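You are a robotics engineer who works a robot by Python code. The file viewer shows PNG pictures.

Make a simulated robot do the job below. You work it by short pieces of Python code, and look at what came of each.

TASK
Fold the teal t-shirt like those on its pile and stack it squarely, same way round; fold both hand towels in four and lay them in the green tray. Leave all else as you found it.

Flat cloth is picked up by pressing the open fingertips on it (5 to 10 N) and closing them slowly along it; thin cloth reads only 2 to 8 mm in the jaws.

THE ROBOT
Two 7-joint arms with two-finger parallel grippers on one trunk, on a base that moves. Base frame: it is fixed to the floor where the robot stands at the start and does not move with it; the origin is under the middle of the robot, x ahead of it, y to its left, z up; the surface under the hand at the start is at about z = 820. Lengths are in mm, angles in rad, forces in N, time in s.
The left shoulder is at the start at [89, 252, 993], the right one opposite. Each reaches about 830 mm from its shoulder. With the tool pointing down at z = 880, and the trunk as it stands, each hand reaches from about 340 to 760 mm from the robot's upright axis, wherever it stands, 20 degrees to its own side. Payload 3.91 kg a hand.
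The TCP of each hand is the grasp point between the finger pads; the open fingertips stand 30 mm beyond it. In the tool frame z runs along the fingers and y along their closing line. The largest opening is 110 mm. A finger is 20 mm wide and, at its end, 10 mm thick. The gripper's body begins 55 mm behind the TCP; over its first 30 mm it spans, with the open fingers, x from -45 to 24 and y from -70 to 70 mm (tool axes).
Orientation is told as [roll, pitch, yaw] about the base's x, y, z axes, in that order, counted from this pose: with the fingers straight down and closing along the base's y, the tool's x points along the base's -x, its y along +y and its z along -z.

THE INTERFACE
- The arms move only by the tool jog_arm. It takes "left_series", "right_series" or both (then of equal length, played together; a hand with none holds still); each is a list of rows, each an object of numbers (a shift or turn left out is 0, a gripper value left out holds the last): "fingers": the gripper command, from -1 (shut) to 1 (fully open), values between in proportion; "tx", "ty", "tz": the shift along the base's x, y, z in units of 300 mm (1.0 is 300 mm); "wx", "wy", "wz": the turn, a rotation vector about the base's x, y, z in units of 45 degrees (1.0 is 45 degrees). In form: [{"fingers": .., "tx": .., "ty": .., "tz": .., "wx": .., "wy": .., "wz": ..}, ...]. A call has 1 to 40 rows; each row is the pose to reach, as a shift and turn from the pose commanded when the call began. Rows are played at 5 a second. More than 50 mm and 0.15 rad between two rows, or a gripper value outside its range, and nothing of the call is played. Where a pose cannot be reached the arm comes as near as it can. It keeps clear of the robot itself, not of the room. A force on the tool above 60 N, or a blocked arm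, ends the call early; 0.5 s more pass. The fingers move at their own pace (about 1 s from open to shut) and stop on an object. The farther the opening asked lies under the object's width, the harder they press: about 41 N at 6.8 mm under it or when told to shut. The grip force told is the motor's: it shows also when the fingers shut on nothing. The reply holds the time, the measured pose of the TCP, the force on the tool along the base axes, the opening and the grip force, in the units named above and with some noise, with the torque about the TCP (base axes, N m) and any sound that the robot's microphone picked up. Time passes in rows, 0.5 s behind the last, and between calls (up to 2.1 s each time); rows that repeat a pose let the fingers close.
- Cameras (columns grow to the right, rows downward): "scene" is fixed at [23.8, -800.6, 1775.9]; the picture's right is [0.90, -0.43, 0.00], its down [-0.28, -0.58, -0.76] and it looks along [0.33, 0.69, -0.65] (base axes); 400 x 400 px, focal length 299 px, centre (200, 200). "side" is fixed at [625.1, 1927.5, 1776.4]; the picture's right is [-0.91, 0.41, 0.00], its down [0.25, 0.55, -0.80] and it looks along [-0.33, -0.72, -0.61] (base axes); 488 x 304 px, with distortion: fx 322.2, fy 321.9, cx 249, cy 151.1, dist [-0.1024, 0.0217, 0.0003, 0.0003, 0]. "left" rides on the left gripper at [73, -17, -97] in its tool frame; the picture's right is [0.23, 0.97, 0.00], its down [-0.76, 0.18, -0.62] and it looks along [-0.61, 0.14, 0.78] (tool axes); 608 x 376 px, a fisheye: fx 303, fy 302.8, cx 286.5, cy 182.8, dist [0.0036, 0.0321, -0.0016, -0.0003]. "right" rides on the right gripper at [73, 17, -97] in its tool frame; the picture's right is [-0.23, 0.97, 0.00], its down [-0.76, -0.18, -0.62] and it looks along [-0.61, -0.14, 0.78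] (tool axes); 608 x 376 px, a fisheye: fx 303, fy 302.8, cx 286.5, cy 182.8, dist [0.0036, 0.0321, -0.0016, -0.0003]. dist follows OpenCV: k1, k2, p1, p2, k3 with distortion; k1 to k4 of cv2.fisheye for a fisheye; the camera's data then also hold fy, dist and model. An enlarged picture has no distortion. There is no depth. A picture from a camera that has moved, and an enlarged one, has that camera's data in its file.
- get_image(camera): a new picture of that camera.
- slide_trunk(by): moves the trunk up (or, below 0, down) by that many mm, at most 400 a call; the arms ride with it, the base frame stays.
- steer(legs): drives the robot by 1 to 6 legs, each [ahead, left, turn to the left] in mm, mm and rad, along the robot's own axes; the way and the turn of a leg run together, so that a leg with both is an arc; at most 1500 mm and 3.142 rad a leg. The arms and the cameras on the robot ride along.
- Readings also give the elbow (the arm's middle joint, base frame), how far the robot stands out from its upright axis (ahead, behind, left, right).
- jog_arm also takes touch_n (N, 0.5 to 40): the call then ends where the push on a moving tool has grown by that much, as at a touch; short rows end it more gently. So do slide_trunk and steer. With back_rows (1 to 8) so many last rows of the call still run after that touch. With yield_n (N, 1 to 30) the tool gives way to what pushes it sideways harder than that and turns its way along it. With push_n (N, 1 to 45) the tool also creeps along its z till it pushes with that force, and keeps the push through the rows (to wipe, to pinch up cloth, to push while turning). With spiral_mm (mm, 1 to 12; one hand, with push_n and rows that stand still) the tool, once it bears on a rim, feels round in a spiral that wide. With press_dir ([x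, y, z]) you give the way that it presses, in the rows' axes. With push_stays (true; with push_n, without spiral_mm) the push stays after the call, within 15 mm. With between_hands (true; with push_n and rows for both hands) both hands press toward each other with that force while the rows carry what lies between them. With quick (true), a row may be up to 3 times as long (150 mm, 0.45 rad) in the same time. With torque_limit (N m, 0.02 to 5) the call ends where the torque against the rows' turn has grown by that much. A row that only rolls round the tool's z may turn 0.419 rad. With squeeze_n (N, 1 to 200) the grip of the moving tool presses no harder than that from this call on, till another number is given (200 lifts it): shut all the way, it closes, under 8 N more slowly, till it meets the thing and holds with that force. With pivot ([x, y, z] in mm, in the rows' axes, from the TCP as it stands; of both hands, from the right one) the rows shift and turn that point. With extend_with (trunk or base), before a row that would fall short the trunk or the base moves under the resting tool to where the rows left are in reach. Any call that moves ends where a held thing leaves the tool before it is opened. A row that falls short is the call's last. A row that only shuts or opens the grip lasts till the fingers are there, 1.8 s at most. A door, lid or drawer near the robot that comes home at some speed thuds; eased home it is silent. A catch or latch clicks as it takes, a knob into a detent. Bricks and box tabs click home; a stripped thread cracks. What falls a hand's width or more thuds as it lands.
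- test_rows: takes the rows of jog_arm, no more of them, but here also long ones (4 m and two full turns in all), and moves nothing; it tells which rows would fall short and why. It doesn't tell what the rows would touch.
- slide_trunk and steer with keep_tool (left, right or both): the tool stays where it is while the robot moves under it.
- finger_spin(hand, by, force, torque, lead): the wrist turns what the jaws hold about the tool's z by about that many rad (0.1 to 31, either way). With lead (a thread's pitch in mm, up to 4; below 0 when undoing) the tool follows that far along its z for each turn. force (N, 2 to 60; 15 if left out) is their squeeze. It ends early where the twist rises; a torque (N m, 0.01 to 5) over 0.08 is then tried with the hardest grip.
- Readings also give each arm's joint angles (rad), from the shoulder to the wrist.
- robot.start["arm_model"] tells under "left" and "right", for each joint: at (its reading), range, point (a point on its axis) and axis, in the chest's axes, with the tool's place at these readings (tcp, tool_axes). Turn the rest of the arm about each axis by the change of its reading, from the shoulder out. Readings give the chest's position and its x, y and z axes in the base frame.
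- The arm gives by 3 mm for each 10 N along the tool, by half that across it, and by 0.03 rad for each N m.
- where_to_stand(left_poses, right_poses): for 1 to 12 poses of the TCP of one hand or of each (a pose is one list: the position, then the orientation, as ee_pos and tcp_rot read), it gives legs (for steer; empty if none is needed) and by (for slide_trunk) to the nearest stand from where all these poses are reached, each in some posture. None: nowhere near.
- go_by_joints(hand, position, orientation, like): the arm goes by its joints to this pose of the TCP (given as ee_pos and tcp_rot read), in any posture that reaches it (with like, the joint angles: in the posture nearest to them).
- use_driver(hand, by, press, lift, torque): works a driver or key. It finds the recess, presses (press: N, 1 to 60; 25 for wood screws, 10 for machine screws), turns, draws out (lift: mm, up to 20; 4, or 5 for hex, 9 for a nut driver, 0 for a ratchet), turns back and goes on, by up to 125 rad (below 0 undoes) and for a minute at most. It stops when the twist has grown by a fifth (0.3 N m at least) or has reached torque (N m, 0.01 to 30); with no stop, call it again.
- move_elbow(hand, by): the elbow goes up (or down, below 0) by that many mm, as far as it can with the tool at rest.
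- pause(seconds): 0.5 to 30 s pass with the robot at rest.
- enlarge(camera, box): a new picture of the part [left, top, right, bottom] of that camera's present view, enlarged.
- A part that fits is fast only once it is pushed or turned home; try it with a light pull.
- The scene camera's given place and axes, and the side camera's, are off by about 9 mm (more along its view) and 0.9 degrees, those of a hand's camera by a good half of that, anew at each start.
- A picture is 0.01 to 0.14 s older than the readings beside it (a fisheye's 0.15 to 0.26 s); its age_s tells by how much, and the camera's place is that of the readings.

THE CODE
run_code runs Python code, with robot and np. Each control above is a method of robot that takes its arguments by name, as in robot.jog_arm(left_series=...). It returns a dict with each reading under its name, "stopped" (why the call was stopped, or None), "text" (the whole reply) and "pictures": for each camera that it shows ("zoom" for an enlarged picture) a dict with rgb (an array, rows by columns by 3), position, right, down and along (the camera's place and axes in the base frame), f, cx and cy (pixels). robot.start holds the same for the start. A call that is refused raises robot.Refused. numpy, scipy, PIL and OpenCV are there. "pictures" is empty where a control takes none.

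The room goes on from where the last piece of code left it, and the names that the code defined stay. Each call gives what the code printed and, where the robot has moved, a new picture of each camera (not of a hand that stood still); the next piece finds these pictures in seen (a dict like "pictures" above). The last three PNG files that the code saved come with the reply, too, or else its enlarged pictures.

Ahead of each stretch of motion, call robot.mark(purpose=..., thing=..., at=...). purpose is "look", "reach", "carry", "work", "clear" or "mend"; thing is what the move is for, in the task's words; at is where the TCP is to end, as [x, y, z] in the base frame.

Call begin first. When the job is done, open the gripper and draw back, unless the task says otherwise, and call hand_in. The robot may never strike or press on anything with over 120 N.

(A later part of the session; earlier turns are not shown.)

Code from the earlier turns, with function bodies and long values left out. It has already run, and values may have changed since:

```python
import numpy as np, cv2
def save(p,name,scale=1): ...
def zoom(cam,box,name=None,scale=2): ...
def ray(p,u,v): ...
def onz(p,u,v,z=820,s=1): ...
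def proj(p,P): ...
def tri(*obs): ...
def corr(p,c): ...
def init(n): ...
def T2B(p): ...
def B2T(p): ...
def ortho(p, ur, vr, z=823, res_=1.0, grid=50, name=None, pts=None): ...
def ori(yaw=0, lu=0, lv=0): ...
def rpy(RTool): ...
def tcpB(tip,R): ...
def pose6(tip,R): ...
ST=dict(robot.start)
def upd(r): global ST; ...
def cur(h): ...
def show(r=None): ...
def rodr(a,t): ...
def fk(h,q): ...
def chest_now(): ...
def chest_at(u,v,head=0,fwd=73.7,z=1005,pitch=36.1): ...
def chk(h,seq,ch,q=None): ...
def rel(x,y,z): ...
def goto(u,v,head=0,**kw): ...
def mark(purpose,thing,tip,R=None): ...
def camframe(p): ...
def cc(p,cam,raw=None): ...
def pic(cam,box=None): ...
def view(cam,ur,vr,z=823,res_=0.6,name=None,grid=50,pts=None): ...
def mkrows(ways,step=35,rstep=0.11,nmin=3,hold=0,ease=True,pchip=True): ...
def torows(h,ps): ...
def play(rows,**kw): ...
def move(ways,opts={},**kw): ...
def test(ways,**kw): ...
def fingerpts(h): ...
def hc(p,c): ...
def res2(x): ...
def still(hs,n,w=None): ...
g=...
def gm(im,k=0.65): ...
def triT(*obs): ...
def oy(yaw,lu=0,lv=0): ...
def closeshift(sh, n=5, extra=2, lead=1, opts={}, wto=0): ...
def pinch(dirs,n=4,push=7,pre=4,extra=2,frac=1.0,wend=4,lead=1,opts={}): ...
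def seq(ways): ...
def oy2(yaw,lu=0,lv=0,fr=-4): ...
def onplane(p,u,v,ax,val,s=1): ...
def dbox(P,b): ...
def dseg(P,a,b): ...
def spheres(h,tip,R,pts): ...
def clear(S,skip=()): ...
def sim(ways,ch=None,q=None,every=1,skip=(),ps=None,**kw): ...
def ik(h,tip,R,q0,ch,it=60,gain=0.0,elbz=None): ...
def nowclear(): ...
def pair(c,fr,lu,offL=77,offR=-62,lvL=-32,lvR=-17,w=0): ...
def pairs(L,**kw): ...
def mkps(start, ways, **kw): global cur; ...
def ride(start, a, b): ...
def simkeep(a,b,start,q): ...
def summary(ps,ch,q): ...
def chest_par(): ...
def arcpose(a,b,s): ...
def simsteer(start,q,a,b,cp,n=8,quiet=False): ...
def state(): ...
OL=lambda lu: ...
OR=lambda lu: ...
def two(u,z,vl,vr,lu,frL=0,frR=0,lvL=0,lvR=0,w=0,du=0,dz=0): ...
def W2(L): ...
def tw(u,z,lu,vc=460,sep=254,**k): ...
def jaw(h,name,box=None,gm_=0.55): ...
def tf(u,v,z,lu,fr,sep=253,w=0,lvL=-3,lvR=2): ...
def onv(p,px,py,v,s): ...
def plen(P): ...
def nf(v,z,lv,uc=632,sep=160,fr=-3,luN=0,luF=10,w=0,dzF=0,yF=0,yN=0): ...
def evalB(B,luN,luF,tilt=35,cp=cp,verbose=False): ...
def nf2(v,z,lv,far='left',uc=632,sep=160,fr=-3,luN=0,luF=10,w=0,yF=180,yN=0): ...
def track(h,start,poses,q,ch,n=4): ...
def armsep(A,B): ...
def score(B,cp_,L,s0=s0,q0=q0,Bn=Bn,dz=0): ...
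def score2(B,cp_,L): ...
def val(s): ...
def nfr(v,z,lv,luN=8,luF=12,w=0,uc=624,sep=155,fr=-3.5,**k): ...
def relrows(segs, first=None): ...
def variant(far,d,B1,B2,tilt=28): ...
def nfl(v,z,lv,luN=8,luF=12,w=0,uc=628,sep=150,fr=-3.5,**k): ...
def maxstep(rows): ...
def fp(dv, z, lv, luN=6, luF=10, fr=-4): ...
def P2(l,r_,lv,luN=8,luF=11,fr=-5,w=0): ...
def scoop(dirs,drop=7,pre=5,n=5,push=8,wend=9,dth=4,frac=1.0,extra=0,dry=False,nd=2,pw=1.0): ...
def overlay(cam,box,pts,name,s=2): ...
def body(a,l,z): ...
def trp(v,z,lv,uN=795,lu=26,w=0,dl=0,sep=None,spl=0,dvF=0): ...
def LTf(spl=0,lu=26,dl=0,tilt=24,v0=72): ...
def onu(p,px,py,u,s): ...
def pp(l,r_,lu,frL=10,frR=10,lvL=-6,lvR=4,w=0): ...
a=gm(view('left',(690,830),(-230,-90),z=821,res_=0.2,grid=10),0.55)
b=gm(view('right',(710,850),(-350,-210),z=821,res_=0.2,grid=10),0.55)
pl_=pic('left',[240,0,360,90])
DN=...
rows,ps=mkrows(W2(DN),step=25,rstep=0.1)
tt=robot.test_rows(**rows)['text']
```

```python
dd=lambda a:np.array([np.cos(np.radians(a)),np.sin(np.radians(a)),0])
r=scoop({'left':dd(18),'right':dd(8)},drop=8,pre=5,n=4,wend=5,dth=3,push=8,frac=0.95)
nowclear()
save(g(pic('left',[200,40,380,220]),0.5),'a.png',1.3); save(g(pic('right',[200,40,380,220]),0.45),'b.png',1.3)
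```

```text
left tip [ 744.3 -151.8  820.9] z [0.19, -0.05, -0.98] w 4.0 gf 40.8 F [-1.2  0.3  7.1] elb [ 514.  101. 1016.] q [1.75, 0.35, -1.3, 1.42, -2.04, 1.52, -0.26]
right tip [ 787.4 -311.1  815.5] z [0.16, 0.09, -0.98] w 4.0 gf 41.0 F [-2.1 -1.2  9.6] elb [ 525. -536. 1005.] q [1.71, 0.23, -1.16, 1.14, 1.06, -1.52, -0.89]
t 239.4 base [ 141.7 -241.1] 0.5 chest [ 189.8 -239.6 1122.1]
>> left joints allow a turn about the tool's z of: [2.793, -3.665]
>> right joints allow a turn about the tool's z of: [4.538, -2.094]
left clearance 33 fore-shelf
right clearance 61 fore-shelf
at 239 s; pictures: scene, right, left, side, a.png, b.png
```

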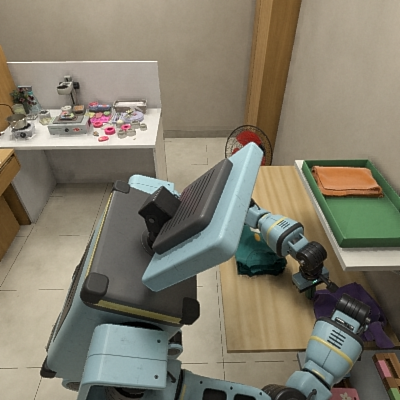

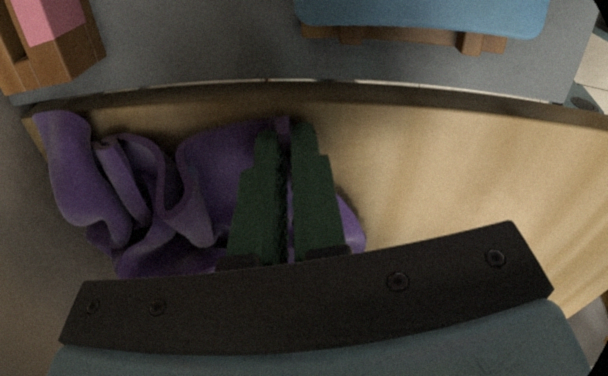

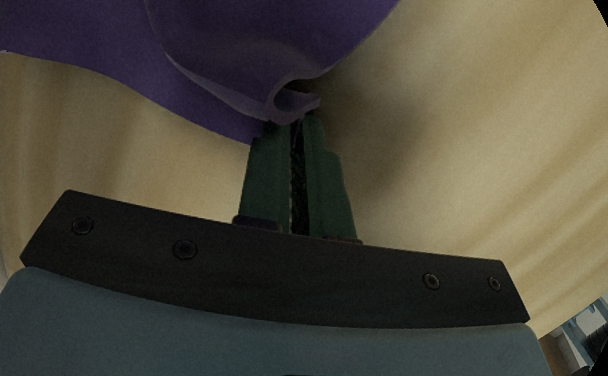

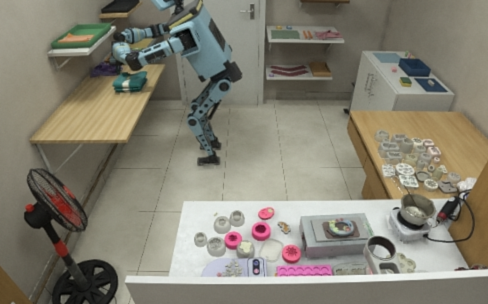

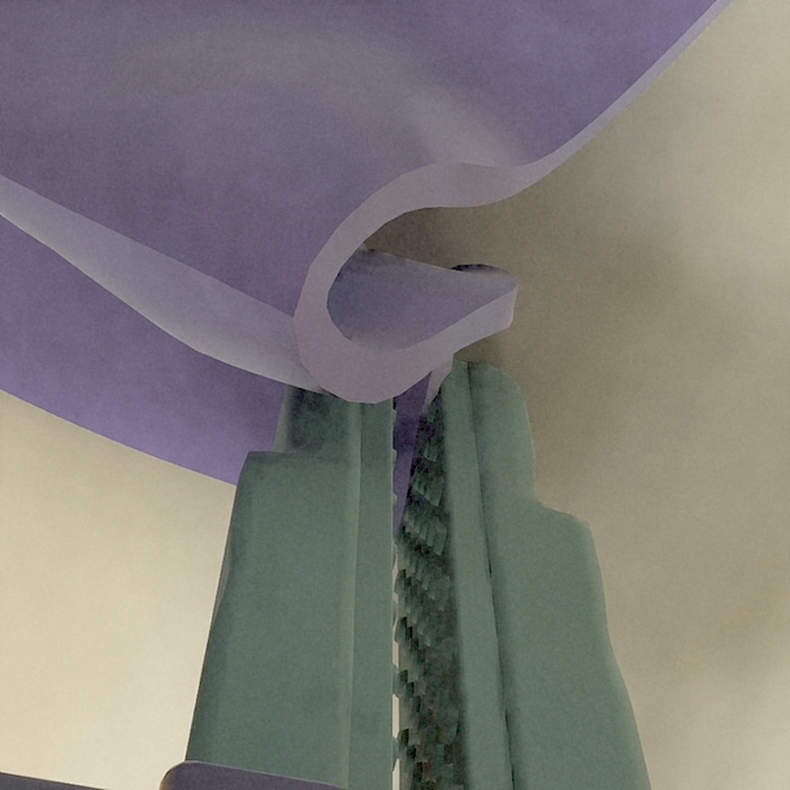

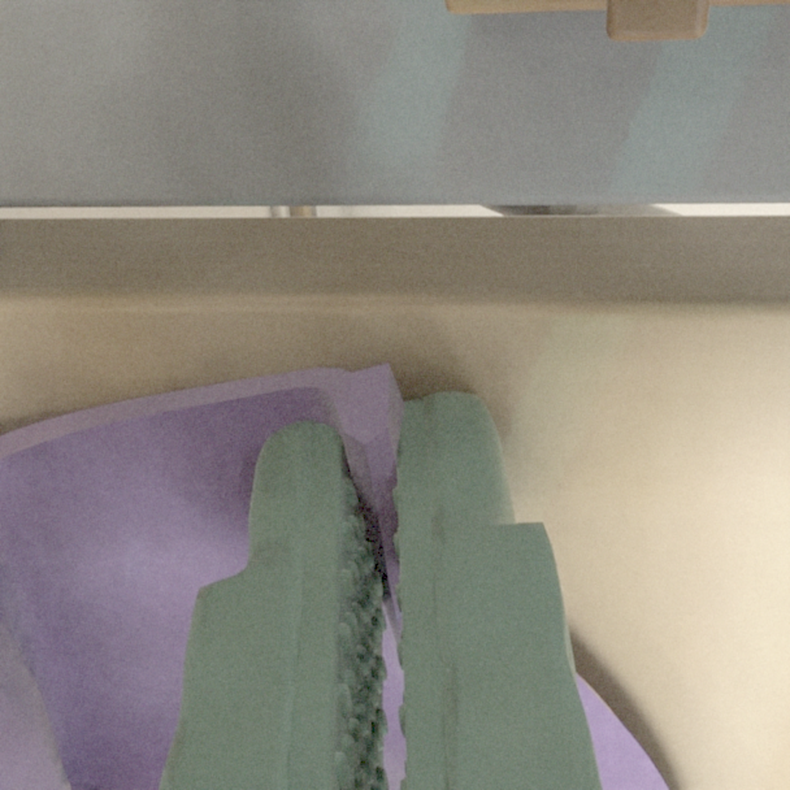

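```python
L1=[pp((737,-137,862),(768,-309,860),20,14,6,-5,4),pp((722,-108,915),(738,-306,915),30,8,3,-4,3),pp((702,-80,985),(705,-305,985),41,3,1,-4,2)]
rows,ps=mkrows(W2(L1),step=25)
tt=robot.test_rows(**rows)['text']; print(tt,maxstep(rows)); q=sim(None,ps=ps,skip=('table',))
if 'every row' in tt:
    mark('carry','purple hand towel',L1[-1][1][0],L1[-1][1][1])
    r=play(rows); nowclear()
    save(g(pic('left'),0.5),'a.png',1.3); save(g(pic('right'),0.5),'b.png',1.3); save(g(pic('scene',[280,230,400,355]),0.55),'c.png',2)
```

```text
every row is in reach (np.float64(23.8), 0.084)
 | l [ 744 -150  826] err 0/0 elb [ 512  105 1019] clr 32 fore-shelf | r [ 785 -311  821] err 0/0 elb [ 522 -543 1006] clr 58 fore-shelf | arms 45 cam/body
 | l [ 741 -146  840] err 0/0 elb [ 511  114 1025] clr 30 fore-shelf | r [ 779 -310  837] err 0/0 elb [ 519 -559 1005] clr 50 fore-shelf | arms 46 cam/body
 | l [ 737 -138  860] err 0/0 elb [ 508  128 1033] clr 34 fore-shelf | r [ 769 -309  858] err 0/0 elb [ 516 -574 1006] clr 45 fore-shelf | arms 49 cam/body
 | l [ 733 -128  880] err 0/0 elb [ 504  143 1041] clr 43 fore-shelf | r [ 758 -308  879] err 0/0 elb [ 514 -584 1009] clr 48 fore-shelf | arms 54 cam/body
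 | l [ 727 -116  899] err 0/0 elb [ 499  159 1049] clr 57 fore-shelf | r [ 747 -307  899] err 0/0 elb [ 513 -590 1013] clr 58 fore-shelf | arms 61 cam/body
 | l [ 721 -106  920] err 0/0 elb [ 492  174 1057] clr 47 body-shelf | r [ 736 -306  920] err 0/0 elb [ 513 -595 1019] clr 49 body-shelf | arms 69 cam/body
 | l [715 -97 941] err 0/0 elb [ 486  188 1065] clr 42 body-shelf | r [ 725 -305  941] err 0/0 elb [ 514 -598 1025] clr 42 body-shelf | arms 77 cam/body
 | l [708 -88 963] err 0/0 elb [ 478  201 1074] clr 41 body-shelf | r [ 715 -305  963] err 0/0 elb [ 516 -599 1032] clr 43 body-shelf | arms 85 cam/body
 | l [704 -82 979] err 0/0 elb [ 473  209 1080] clr 40 body-shelf | r [ 707 -305  979] err 0/0 elb [ 517 -599 1039] clr 44 body-shelf | arms 91 cam/body
 | l [702 -80 985] err 0/0 elb [ 471  212 1082] clr 42 body-shelf | r [ 705 -305  985] err 0/0 elb [ 518 -598 1041] clr 45 body-shelf | arms 93 cam/body
left tip [702.8 -79.7 981.6] z [0.65, -0.02, -0.76] w 3.7 gf 41.2 F [-0.1  0.6  0. ] elb [ 473.  212. 1078.] q [1.91, 0.72, -1.27, 2.12, -2.26, 1.6, -0.2]
right tip [ 705.3 -304.6  980.4] z [0.65, 0.04, -0.76] w 4.0 gf 41.1 F [ 1.5 -0.7 -0.1] elb [ 519. -598. 1037.] q [1.79, 0.42, -1.15, 2.0, 0.73, -1.79, -0.27]
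t 241.9 base [ 141.7 -241.1] 0.5 chest [ 191.2 -239.2 1122.4]
>> left joints allow a turn about the tool's z of: [3.316, -3.665]
>> right joints allow a turn about the tool's z of: [3.665, -3.316]
left clearance 41 body-shelf
right clearance 46 body-shelf
at 242 s; pictures: scene, right, left, side, a.png, b.png, c.png
```

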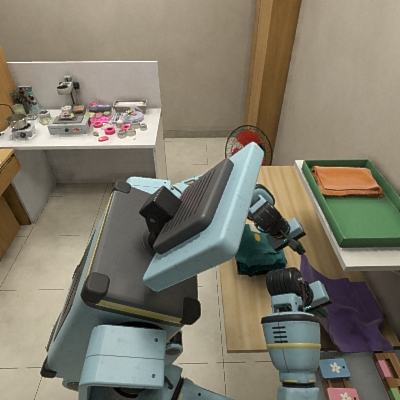

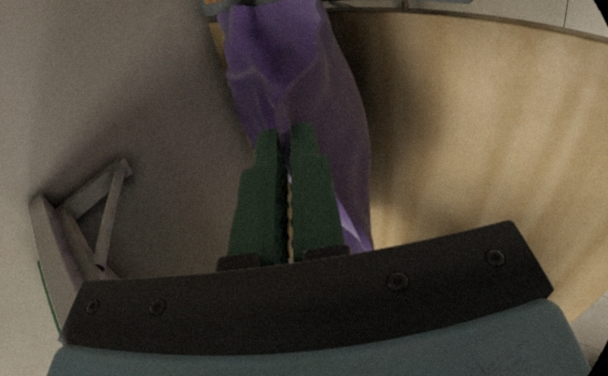

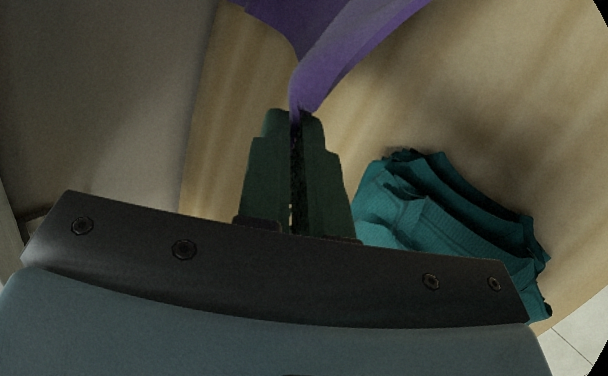

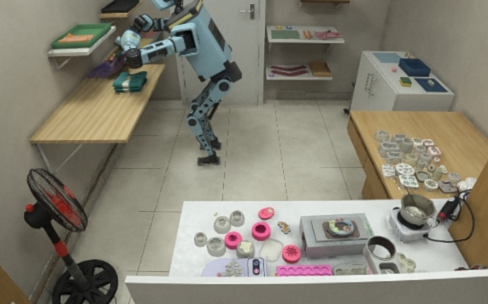

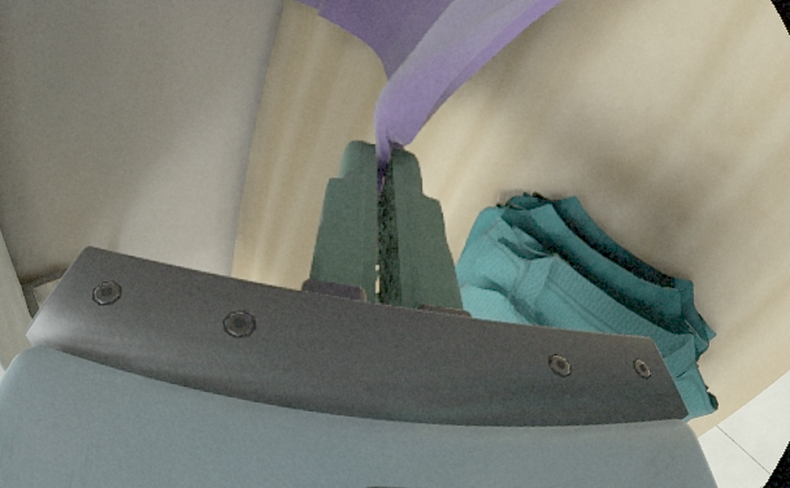

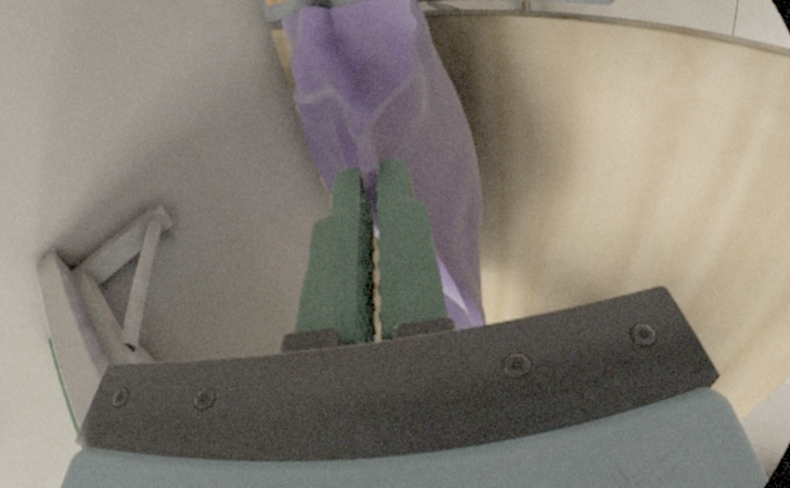

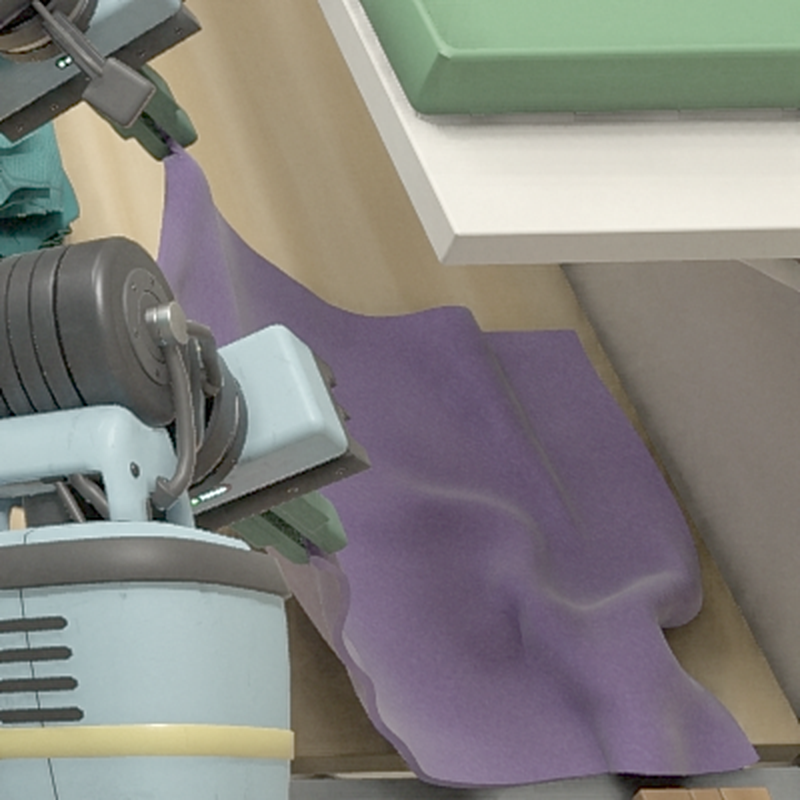

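```python
L2=[pp((699,-42,1080),(700,-278,1080),52,0,0,-4,2),pp((701,-20,1180),(701,-262,1180),60,0,0,-4,2),pp((705,-12,1300),(705,-257,1300),62,0,0,-4,2)]
rows,ps=mkrows(W2(L2),step=35)
tt=robot.test_rows(**rows)['text']; print(tt,maxstep(rows)); summary(ps,chest_now(),{h:np.array(ST[h+'_joint angles']) for h in ps})
if 'every row' in tt:
    mark('carry','purple hand towel',L2[-1][1][0],L2[-1][1][1])
    r=play(rows); nowclear()
    ps_=pic('side',[60,0,160,90]); save(g(ps_,0.6),'a.png',2); save(g(pic('left'),0.55),'b.png',1.5); save(g(pic('right'),0.55),'c.png',1.5)
```

```text
every row is in reach (np.float64(32.2), 0.065)
   worst (41, 'body-shelf', 'left', 0) err 0 arms 94 {'left': [2.39, 0.76, -0.99, 1.9, -2.05, 1.7, -0.57], 'right': [2.41, 0.17, -1.03, 1.66, 0.82, -1.91, -0.4]}
left tip [ 704.6  -12.4 1299.1] z [0.88, -0.03, -0.47] w 3.7 gf 40.9 F [-0.6  0.4  0.3] elb [ 445.  226. 1208.] q [2.4, 0.76, -1.0, 1.91, -2.05, 1.7, -0.57]
right tip [ 705.2 -257.4 1300. ] z [0.88, 0.02, -0.47] w 4.0 gf 41.1 F [ 2.  -0.9  0. ] elb [ 502. -539. 1270.] q [2.54, 0.24, -1.2, 1.66, 0.98, -1.79, -0.3]
t 245.0 base [ 141.7 -241.1] 0.5 chest [ 191.3 -239.2 1121.1]
>> left joints allow a turn about the tool's z of: [2.443, -3.665]
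>> right joints allow a turn about the tool's z of: [3.491, -2.793]
left clearance 170 body-tray
right clearance 165 elbow-shelf2
at 246 s; pictures: scene, right, left, side, a.png, b.png, c.png
```

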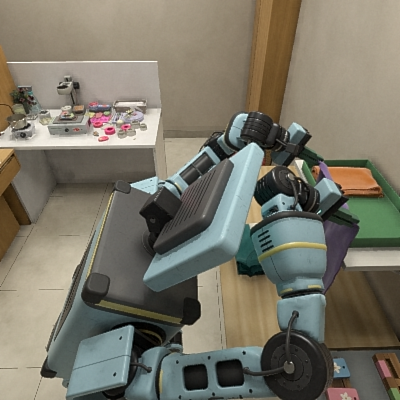

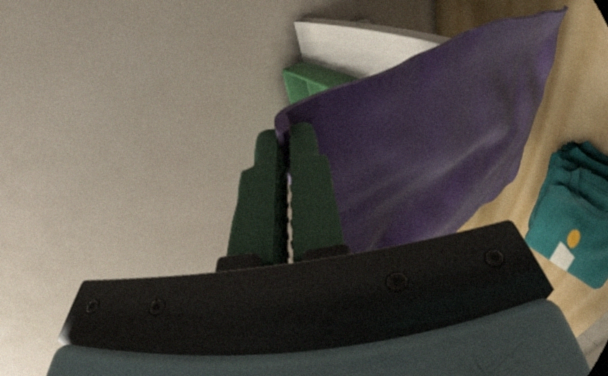

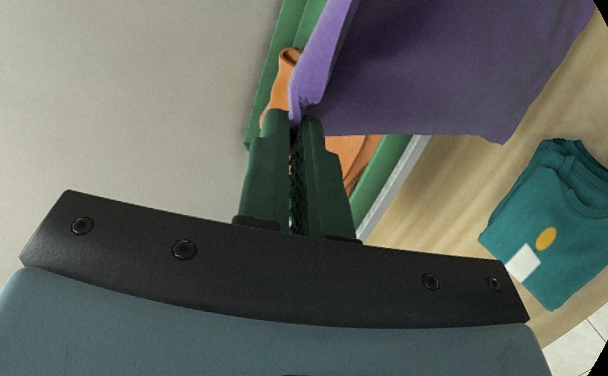

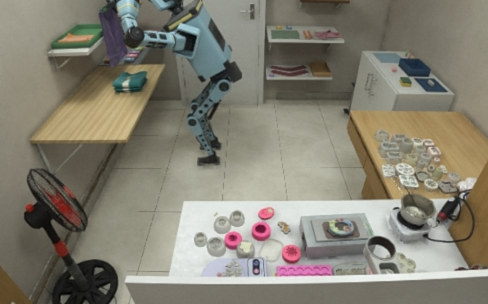

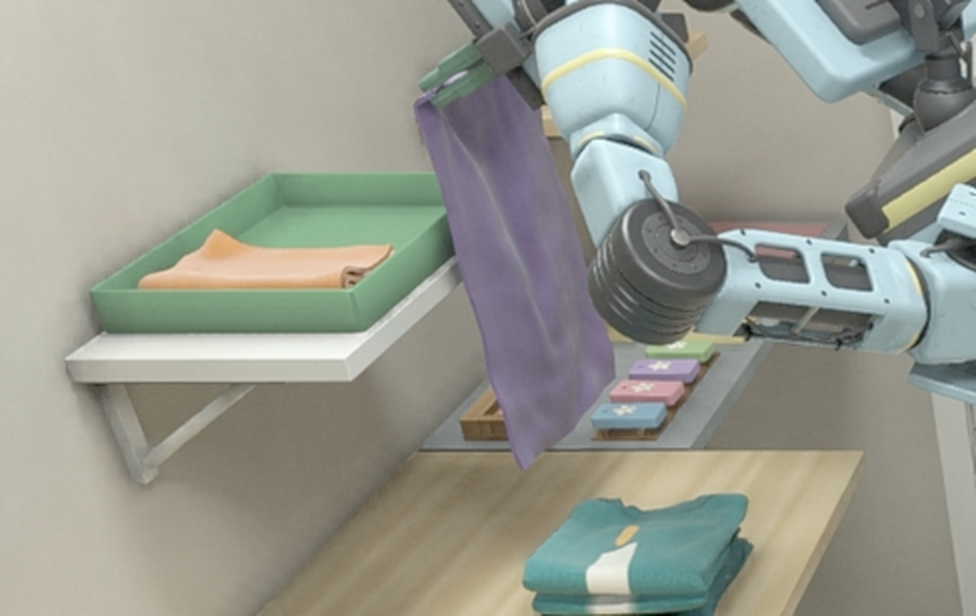

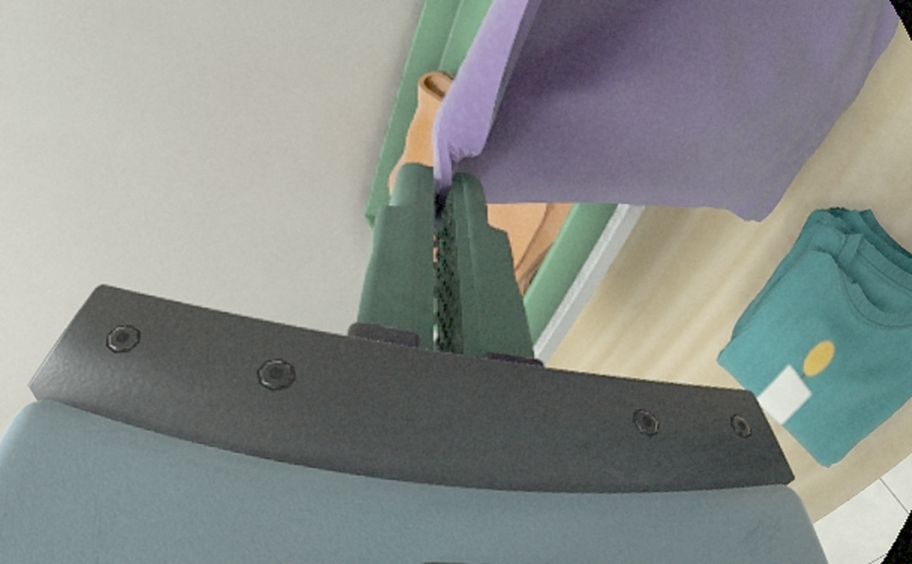

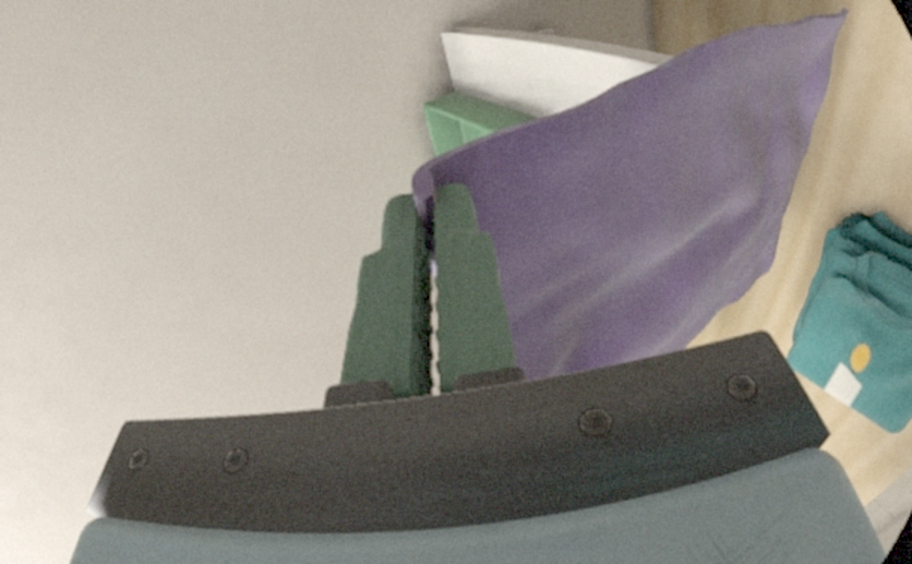

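```python
pl_=pic('left'); pr_=pic('right')
BL=triT((ps_,524,469,2),(pl_,760,220,1.5)); print('BL',BL)
print('BR',triT((ps_,612,378,2),(pr_,846,12,1.5)), onv(pr_,846,12,-272,1.5))
Bn,cp=chest_par(); s0={h:cur(h) for h in('left','right')}; q0={h:np.array(ST[h+'_joint angles']) for h in s0}
B=(-15,466,0)
P=simsteer(s0,q0,Bn,B,cp)
print({h:P[h][0].round() for h in P})
```

```text
BL (array([709.2,  -3.4, 932.3]), [0.4, 0.4])
BR (array([ 698.4, -268.1,  931.6]), [1.6, 1.6]) [ 692.5 -272.   959.2]
steer [ 122. -153.    0.] | l [ 685.   75. 1299.] clr 185 body-tray | r [ 685. -170. 1300.] clr 186 body-tray
steer [102. -64.   0.] | l [ 665.  163. 1299.] clr 201 body-tray | r [ 665.  -82. 1300.] clr 202 body-tray
steer [82. 24.  0.] | l [ 646.  251. 1299.] clr 228 body-tray | r [ 646.    6. 1300.] clr 219 body-tray
steer [ 63. 112.   0.] | l [ 626.  338. 1299.] clr 268 body-shelf | r [ 626.   93. 1300.] clr 236 body-tray
steer [ 43. 201.   0.] | l [ 607.  426. 1299.] clr 320 body-shelf | r [ 606.  181. 1300.] clr 253 body-tray
steer [ 24. 289.   0.] | l [ 588.  514. 1299.] clr 303 elbow-fan | r [ 587.  269. 1300.] clr 283 body-tray
steer [  4. 378.   0.] | l [ 569.  602. 1299.] clr 301 elbow-fan | r [ 568.  357. 1300.] clr 319 elbow-tray
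steer [-15. 466.   0.] | l [ 550.  689. 1299.] clr 311 elbow-fan | r [ 548.  444. 1300.] clr 338 elbow-tray
   steer worst (185, 'body-tray', 'left', np.float64(0.125))
{'left': array([ 550.,  689., 1299.]), 'right': array([ 548.,  444., 1300.])}
at 249 s; pictures: none, as the robot has not moved
```

```python
def tw(u,z,lu,vc=462,sep=246,**k): return two(u,z,vc+sep/2,vc-sep/2,lu,0,0,-3,2,**k)
for B in [(-10,420,0),(-15,440,0),(-15,460,0)]:
    LA=[tw(512,1228,62),tw(558,1178,54),tw(665,1072,40),tw(782,972,32),tw(632,928,37),tw(546,839,41)]
    tt=robot.test_rows(**seq(relrows([(B,p) for p in LA])))['text']; print(B,tt)
    if 'every row' in tt: break
P=simsteer(s0,q0,Bn,B,cp,quiet=True)
```

```text
(-10, 420, 0) every row is in reach
   steer worst (184, 'body-tray', 'left', np.float64(0.125))
at 249 s; pictures: scene, side
```

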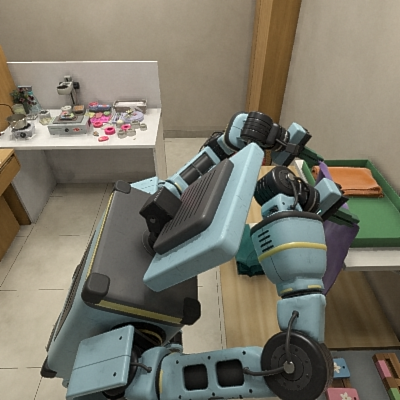

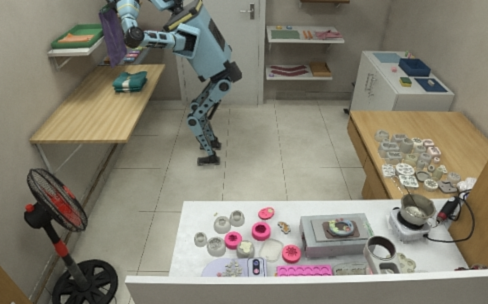

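```python
mark('carry','purple hand towel',P['right'][0],P['right'][1])
r=goto(*B); show(r); print(r['stopped'])
save(g(pic('left'),0.55),'c.png',1.2)
ok=r['stopped'] is None and min(cur('left')[2],cur('right')[2])>2.5
for u0 in (512,520,528):
    LA=[tw(u0,1228,62),tw(u0+46,1178,54),tw(665,1072,40),tw(780,974,32)]
    rows,ps=mkrows(W2(LA),step=30)
    tt=robot.test_rows(**rows)['text']; print(u0,tt,maxstep(rows))
    if 'every row' in tt: break
summary(ps,chest_now(),{h:np.array(ST[h+'_joint angles']) for h in ps})
if ok and 'every row' in tt:
    mark('work','purple hand towel',LA[-1][1][0],LA[-1][1][1])
    r=play(rows); nowclear()
    a=gm(view('side',(450,850),(270,670),z=823,res_=0.6),0.6); save(a,'a.png')
    b=gm(view('scene',(450,850),(270,670),z=823,res_=0.6),0.6); save(b,'b.png')
    save(g(pic('side',[40,50,150,145]),0.55),'c.png',1.8)
```

```text
leg [-148.65, 661.78, -0.01]
left tip [ 555.4  646.2 1299.1] z [0.88, -0.04, -0.47] w 3.7 gf 41.4 F [-0.3  0.6  0.3] elb [ 297.  886. 1208.] q [2.4, 0.76, -1.0, 1.9, -2.05, 1.7, -0.57]
right tip [ 552.6  400.5 1299.7] z [0.88, 0.01, -0.47] w 4.0 gf 40.8 F [ 2.3 -0.6  0.3] elb [ 346.  120. 1270.] q [2.54, 0.24, -1.2, 1.66, 0.98, -1.79, -0.3]
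t 255.3 base [-11.6 418.3] -0.0 chest [  39.1  424.  1121.3]
None
512 every row is in reach (np.float64(32.0), 0.072)
   worst (36, 'cam-shelf', 'right', 18) err 0 arms 110 {'left': [2.04, 0.23, -1.26, 0.79, -2.06, 1.25, -1.01], 'right': [2.09, 0.01, -1.33, 0.59, 1.1, -1.22, -0.97]}
left tip [780.2 583.8 973.9] z [0.53, -0.04, -0.85] w 3.7 gf 41.2 F [-0.1  0.4 -0.1] elb [ 388.  723. 1114.] q [2.05, 0.23, -1.3, 0.79, -2.02, 1.24, -0.99]
right tip [780.3 338.2 973.5] z [0.53, 0.03, -0.85] w 4.0 gf 41.0 F [ 1.  -0.2 -0.1] elb [ 389.  196. 1123.] q [2.08, 0.01, -1.33, 0.59, 1.1, -1.22, -0.97]
t 260.4 base [-11.6 418.1] -0.0 chest [  39.   423.1 1122. ]
>> left joints allow a turn about the tool's z of: [1.92, -4.189]
>> right joints allow a turn about the tool's z of: [4.014, -1.92]
left clearance 192 body-wall
right clearance 36 cam-shelf
at 261 s; pictures: scene, right, left, side, a.png, b.png, c.png
```

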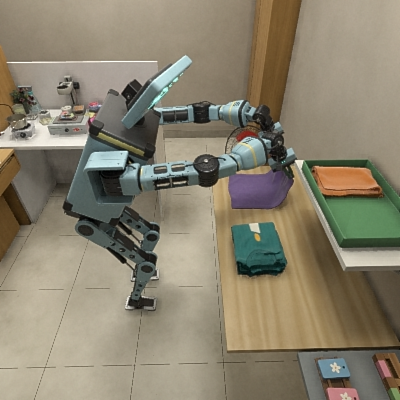

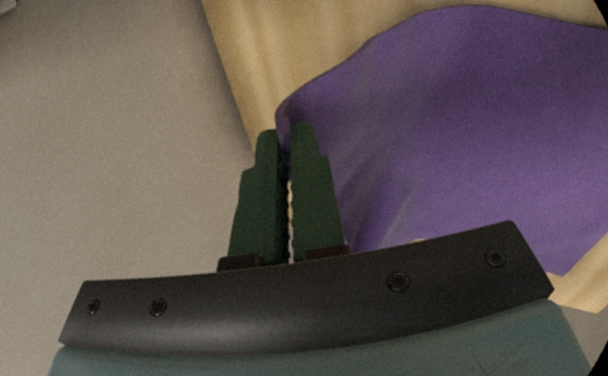

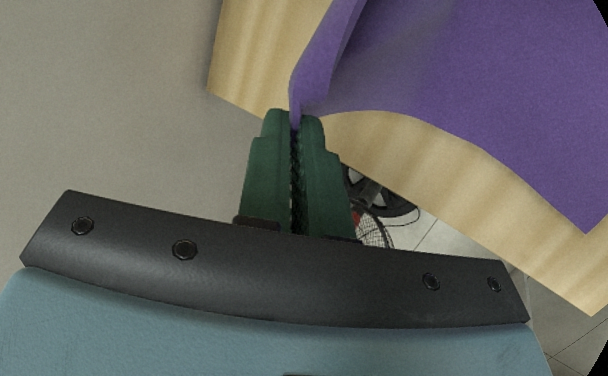

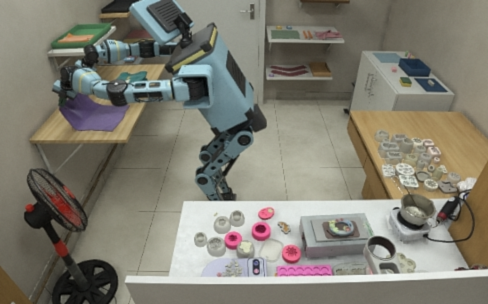

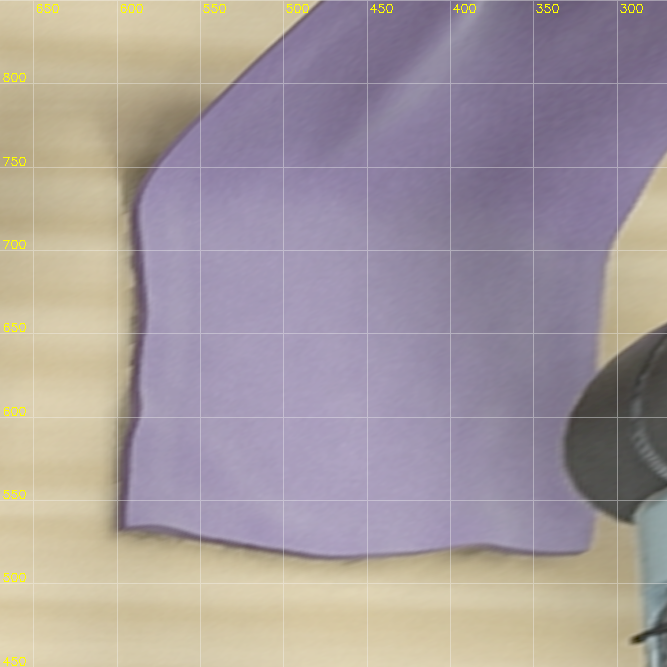

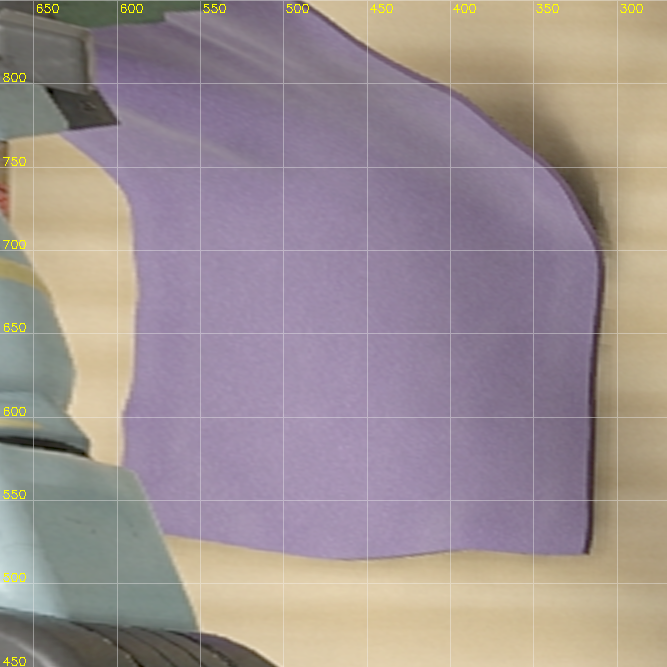

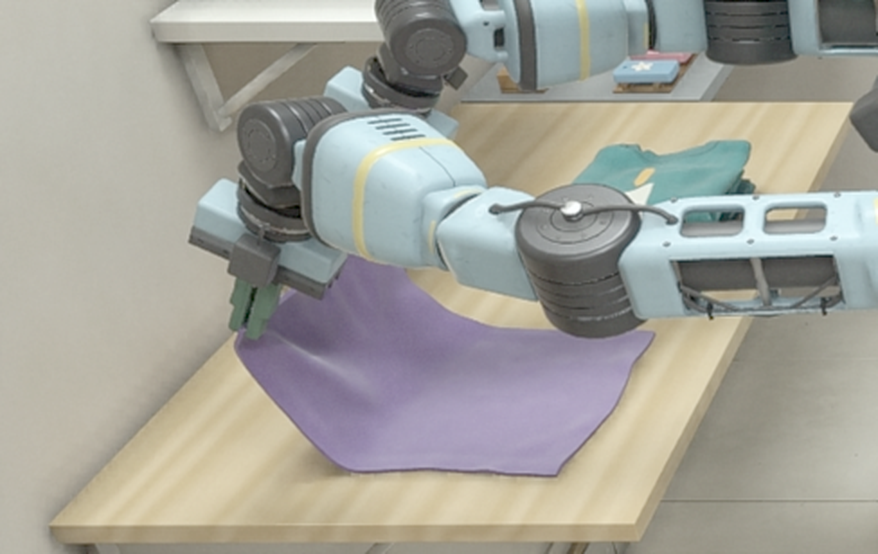

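```python
LB=[tf(692,453,947,34,-2.0,sep=246),tf(622,452,916,37,-2.8,sep=246)]
rows,ps=mkrows(W2(LB),step=28)
tt=robot.test_rows(**rows)['text']; print(tt); summary(ps,chest_now(),{h:np.array(ST[h+'_joint angles']) for h in ps})
mark('work','purple hand towel',(546,332,839),oy2(90,40,0,0))
r=play(rows)
ps_=pic('side',[60,95,130,140]); save(g(ps_,0.55),'b.png',1.5)
pc_=pic('scene',[220,150,295,220]); save(g(pc_,0.55),'c.png',2)
```

```text
every row is in reach
   worst (41, 'cam-shelf', 'right', 0) err 0 arms 113 {'left': [1.88, 0.65, -1.37, 1.79, -2.26, 1.33, -0.45], 'right': [1.93, 0.47, -1.45, 1.75, 0.84, -1.45, -0.23]}
left tip [628.  574.7 916.1] z [0.59, -0.07, -0.8] w 3.7 gf 40.2 F [-0.4  0.7  0. ] elb [ 336.  852. 1062.] q [1.87, 0.65, -1.36, 1.78, -2.25, 1.34, -0.46]
right tip [615.6 328.9 916.3] z [0.6, 0.0, -0.8] w 4.0 gf 40.9 F [ 1.6 -0.5 -0.3] elb [ 363.   45. 1076.] q [1.95, 0.48, -1.47, 1.75, 0.86, -1.44, -0.23]
t 263.2 base [-11.6 418.1] -0.0 chest [  39.1  423.  1121.6]
>> left joints allow a turn about the tool's z of: [2.793, -4.014]
>> right joints allow a turn about the tool's z of: [4.363, -3.142]
at 264 s; pictures: scene, right, left, side, b.png, c.png
```

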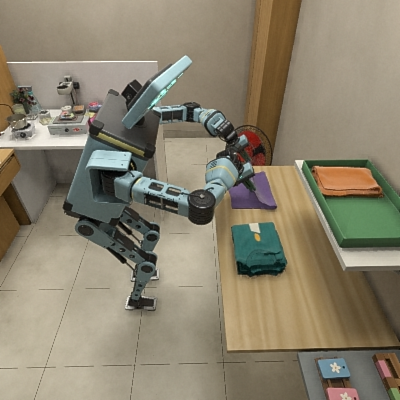

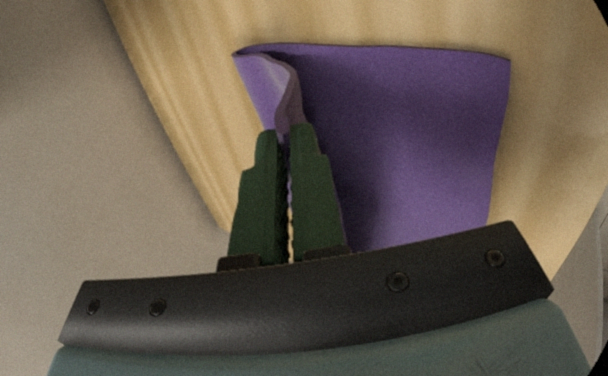

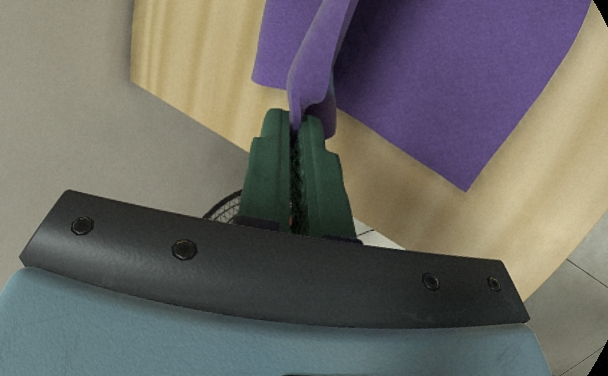

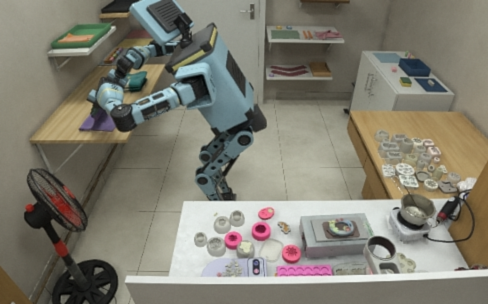

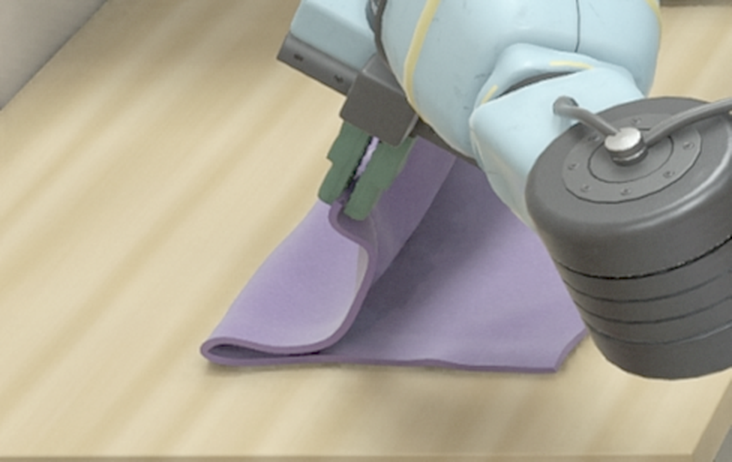

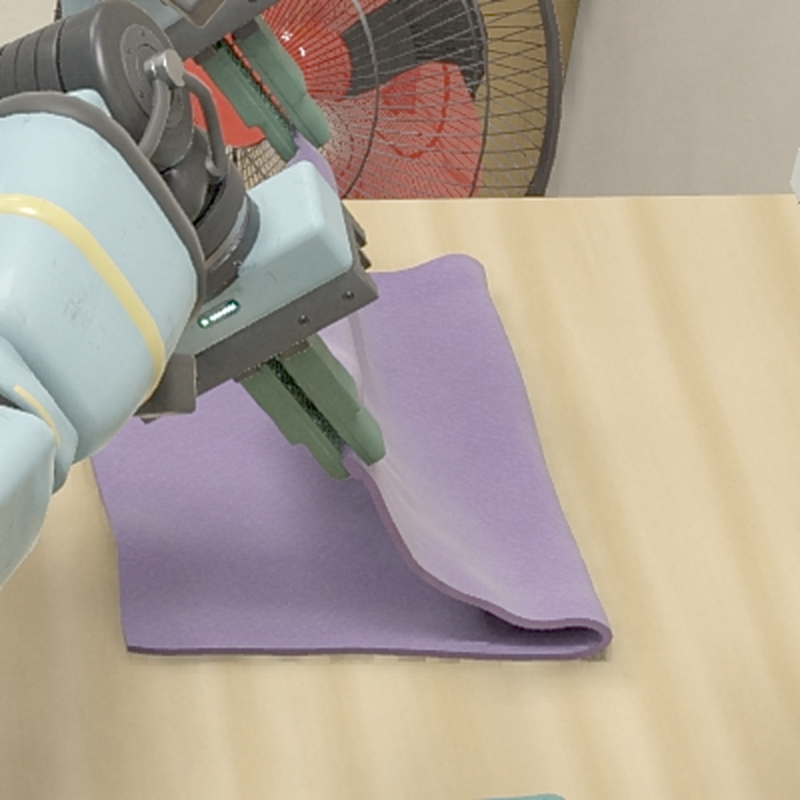

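```python
bot=[(557,369,595),(430,364,590),(320,361,586),(225,362,586),(208,357,586),(204,347,586)]
top=[(204,347,586),(218,341,586),(250,346,586),(290,351,586),(325,343,587),(350,320,588),(370,280,588),(371,250,588),(340,228,588),(333,212,588),(338,203,588)]
Pb=[onv(ps_,x,y,v,1.5) for x,y,v in bot]; Pt=[onv(ps_,x,y,v,1.5) for x,y,v in top]
print(np.round(Pb[0]),np.round(Pb[-1]),plen(Pb),np.round(Pt[-1]),plen(Pt))
bot=[(127,649,316),(350,651,312),(570,656,308),(598,650,308),(608,635,308)]
top=[(608,635,308),(590,622,308),(550,625,309),(510,618,310),(450,592,312),(415,565,313),(380,505,314),(362,470,314),(348,455,314)]
Pb=[onv(pc_,x,y,v,2) for x,y,v in bot]; Pt=[onv(pc_,x,y,v,2) for x,y,v in top]
print(np.round(Pb[0]),np.round(Pb[-1]),plen(Pb),np.round(Pt[-1]),plen(Pt))
```

```text
[533. 595. 823.] [727. 586. 832.] 201.40350320432202 [624. 588. 924.] 181.11214637872408
[517. 316. 825.] [727. 308. 836.] 216.73893590339785 [602. 314. 935.] 172.24497367514792
at 264 s; pictures: none, as the robot has not moved
```

```python
def P90(l,r_,lu,fr=-2.8,w=0): return (np.array(l,float),oy2(90,lu,-3,fr),w),(np.array(r_,float),oy2(90,lu,2,fr),w)
LB=[P90((594,576.5,886),(577,331,897),39),P90((557,578,839),(543,332.5,839),41)]
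rows,ps=mkrows(W2(LB),step=22)
r=play(rows)
save(g(pic('right',[220,50,380,190]),0.5),'a.png',1)
save(g(pic('side',[75,105,125,140]),0.55),'b.png',1.5)
save(g(pic('scene',[215,160,285,220]),0.55),'c.png',2)
```

```text
left tip [557.1 578.1 839. ] z [0.66, -0.07, -0.75] w 3.7 gf 40.8 F [-0.5  0.3  0.3] elb [ 302.  883. 1017.] q [1.7, 0.76, -1.47, 2.07, -2.58, 1.31, -0.2]
right tip [543.4 333.2 839.5] z [0.66, -0.01, -0.75] w 4.0 gf 41.4 F [ 1.6 -0.2  0.3] elb [ 349.   31. 1028.] q [1.8, 0.52, -1.6, 2.01, 0.57, -1.49, 0.04]
t 265.5 base [-11.6 418.1] -0.0 chest [  39.6  423.  1120.4]
>> left joints allow a turn about the tool's z of: [3.491, -3.84]
>> right joints allow a turn about the tool's z of: [4.189, -3.84]
at 266 s; pictures: scene, right, left, side, a.png, b.png, c.png
```

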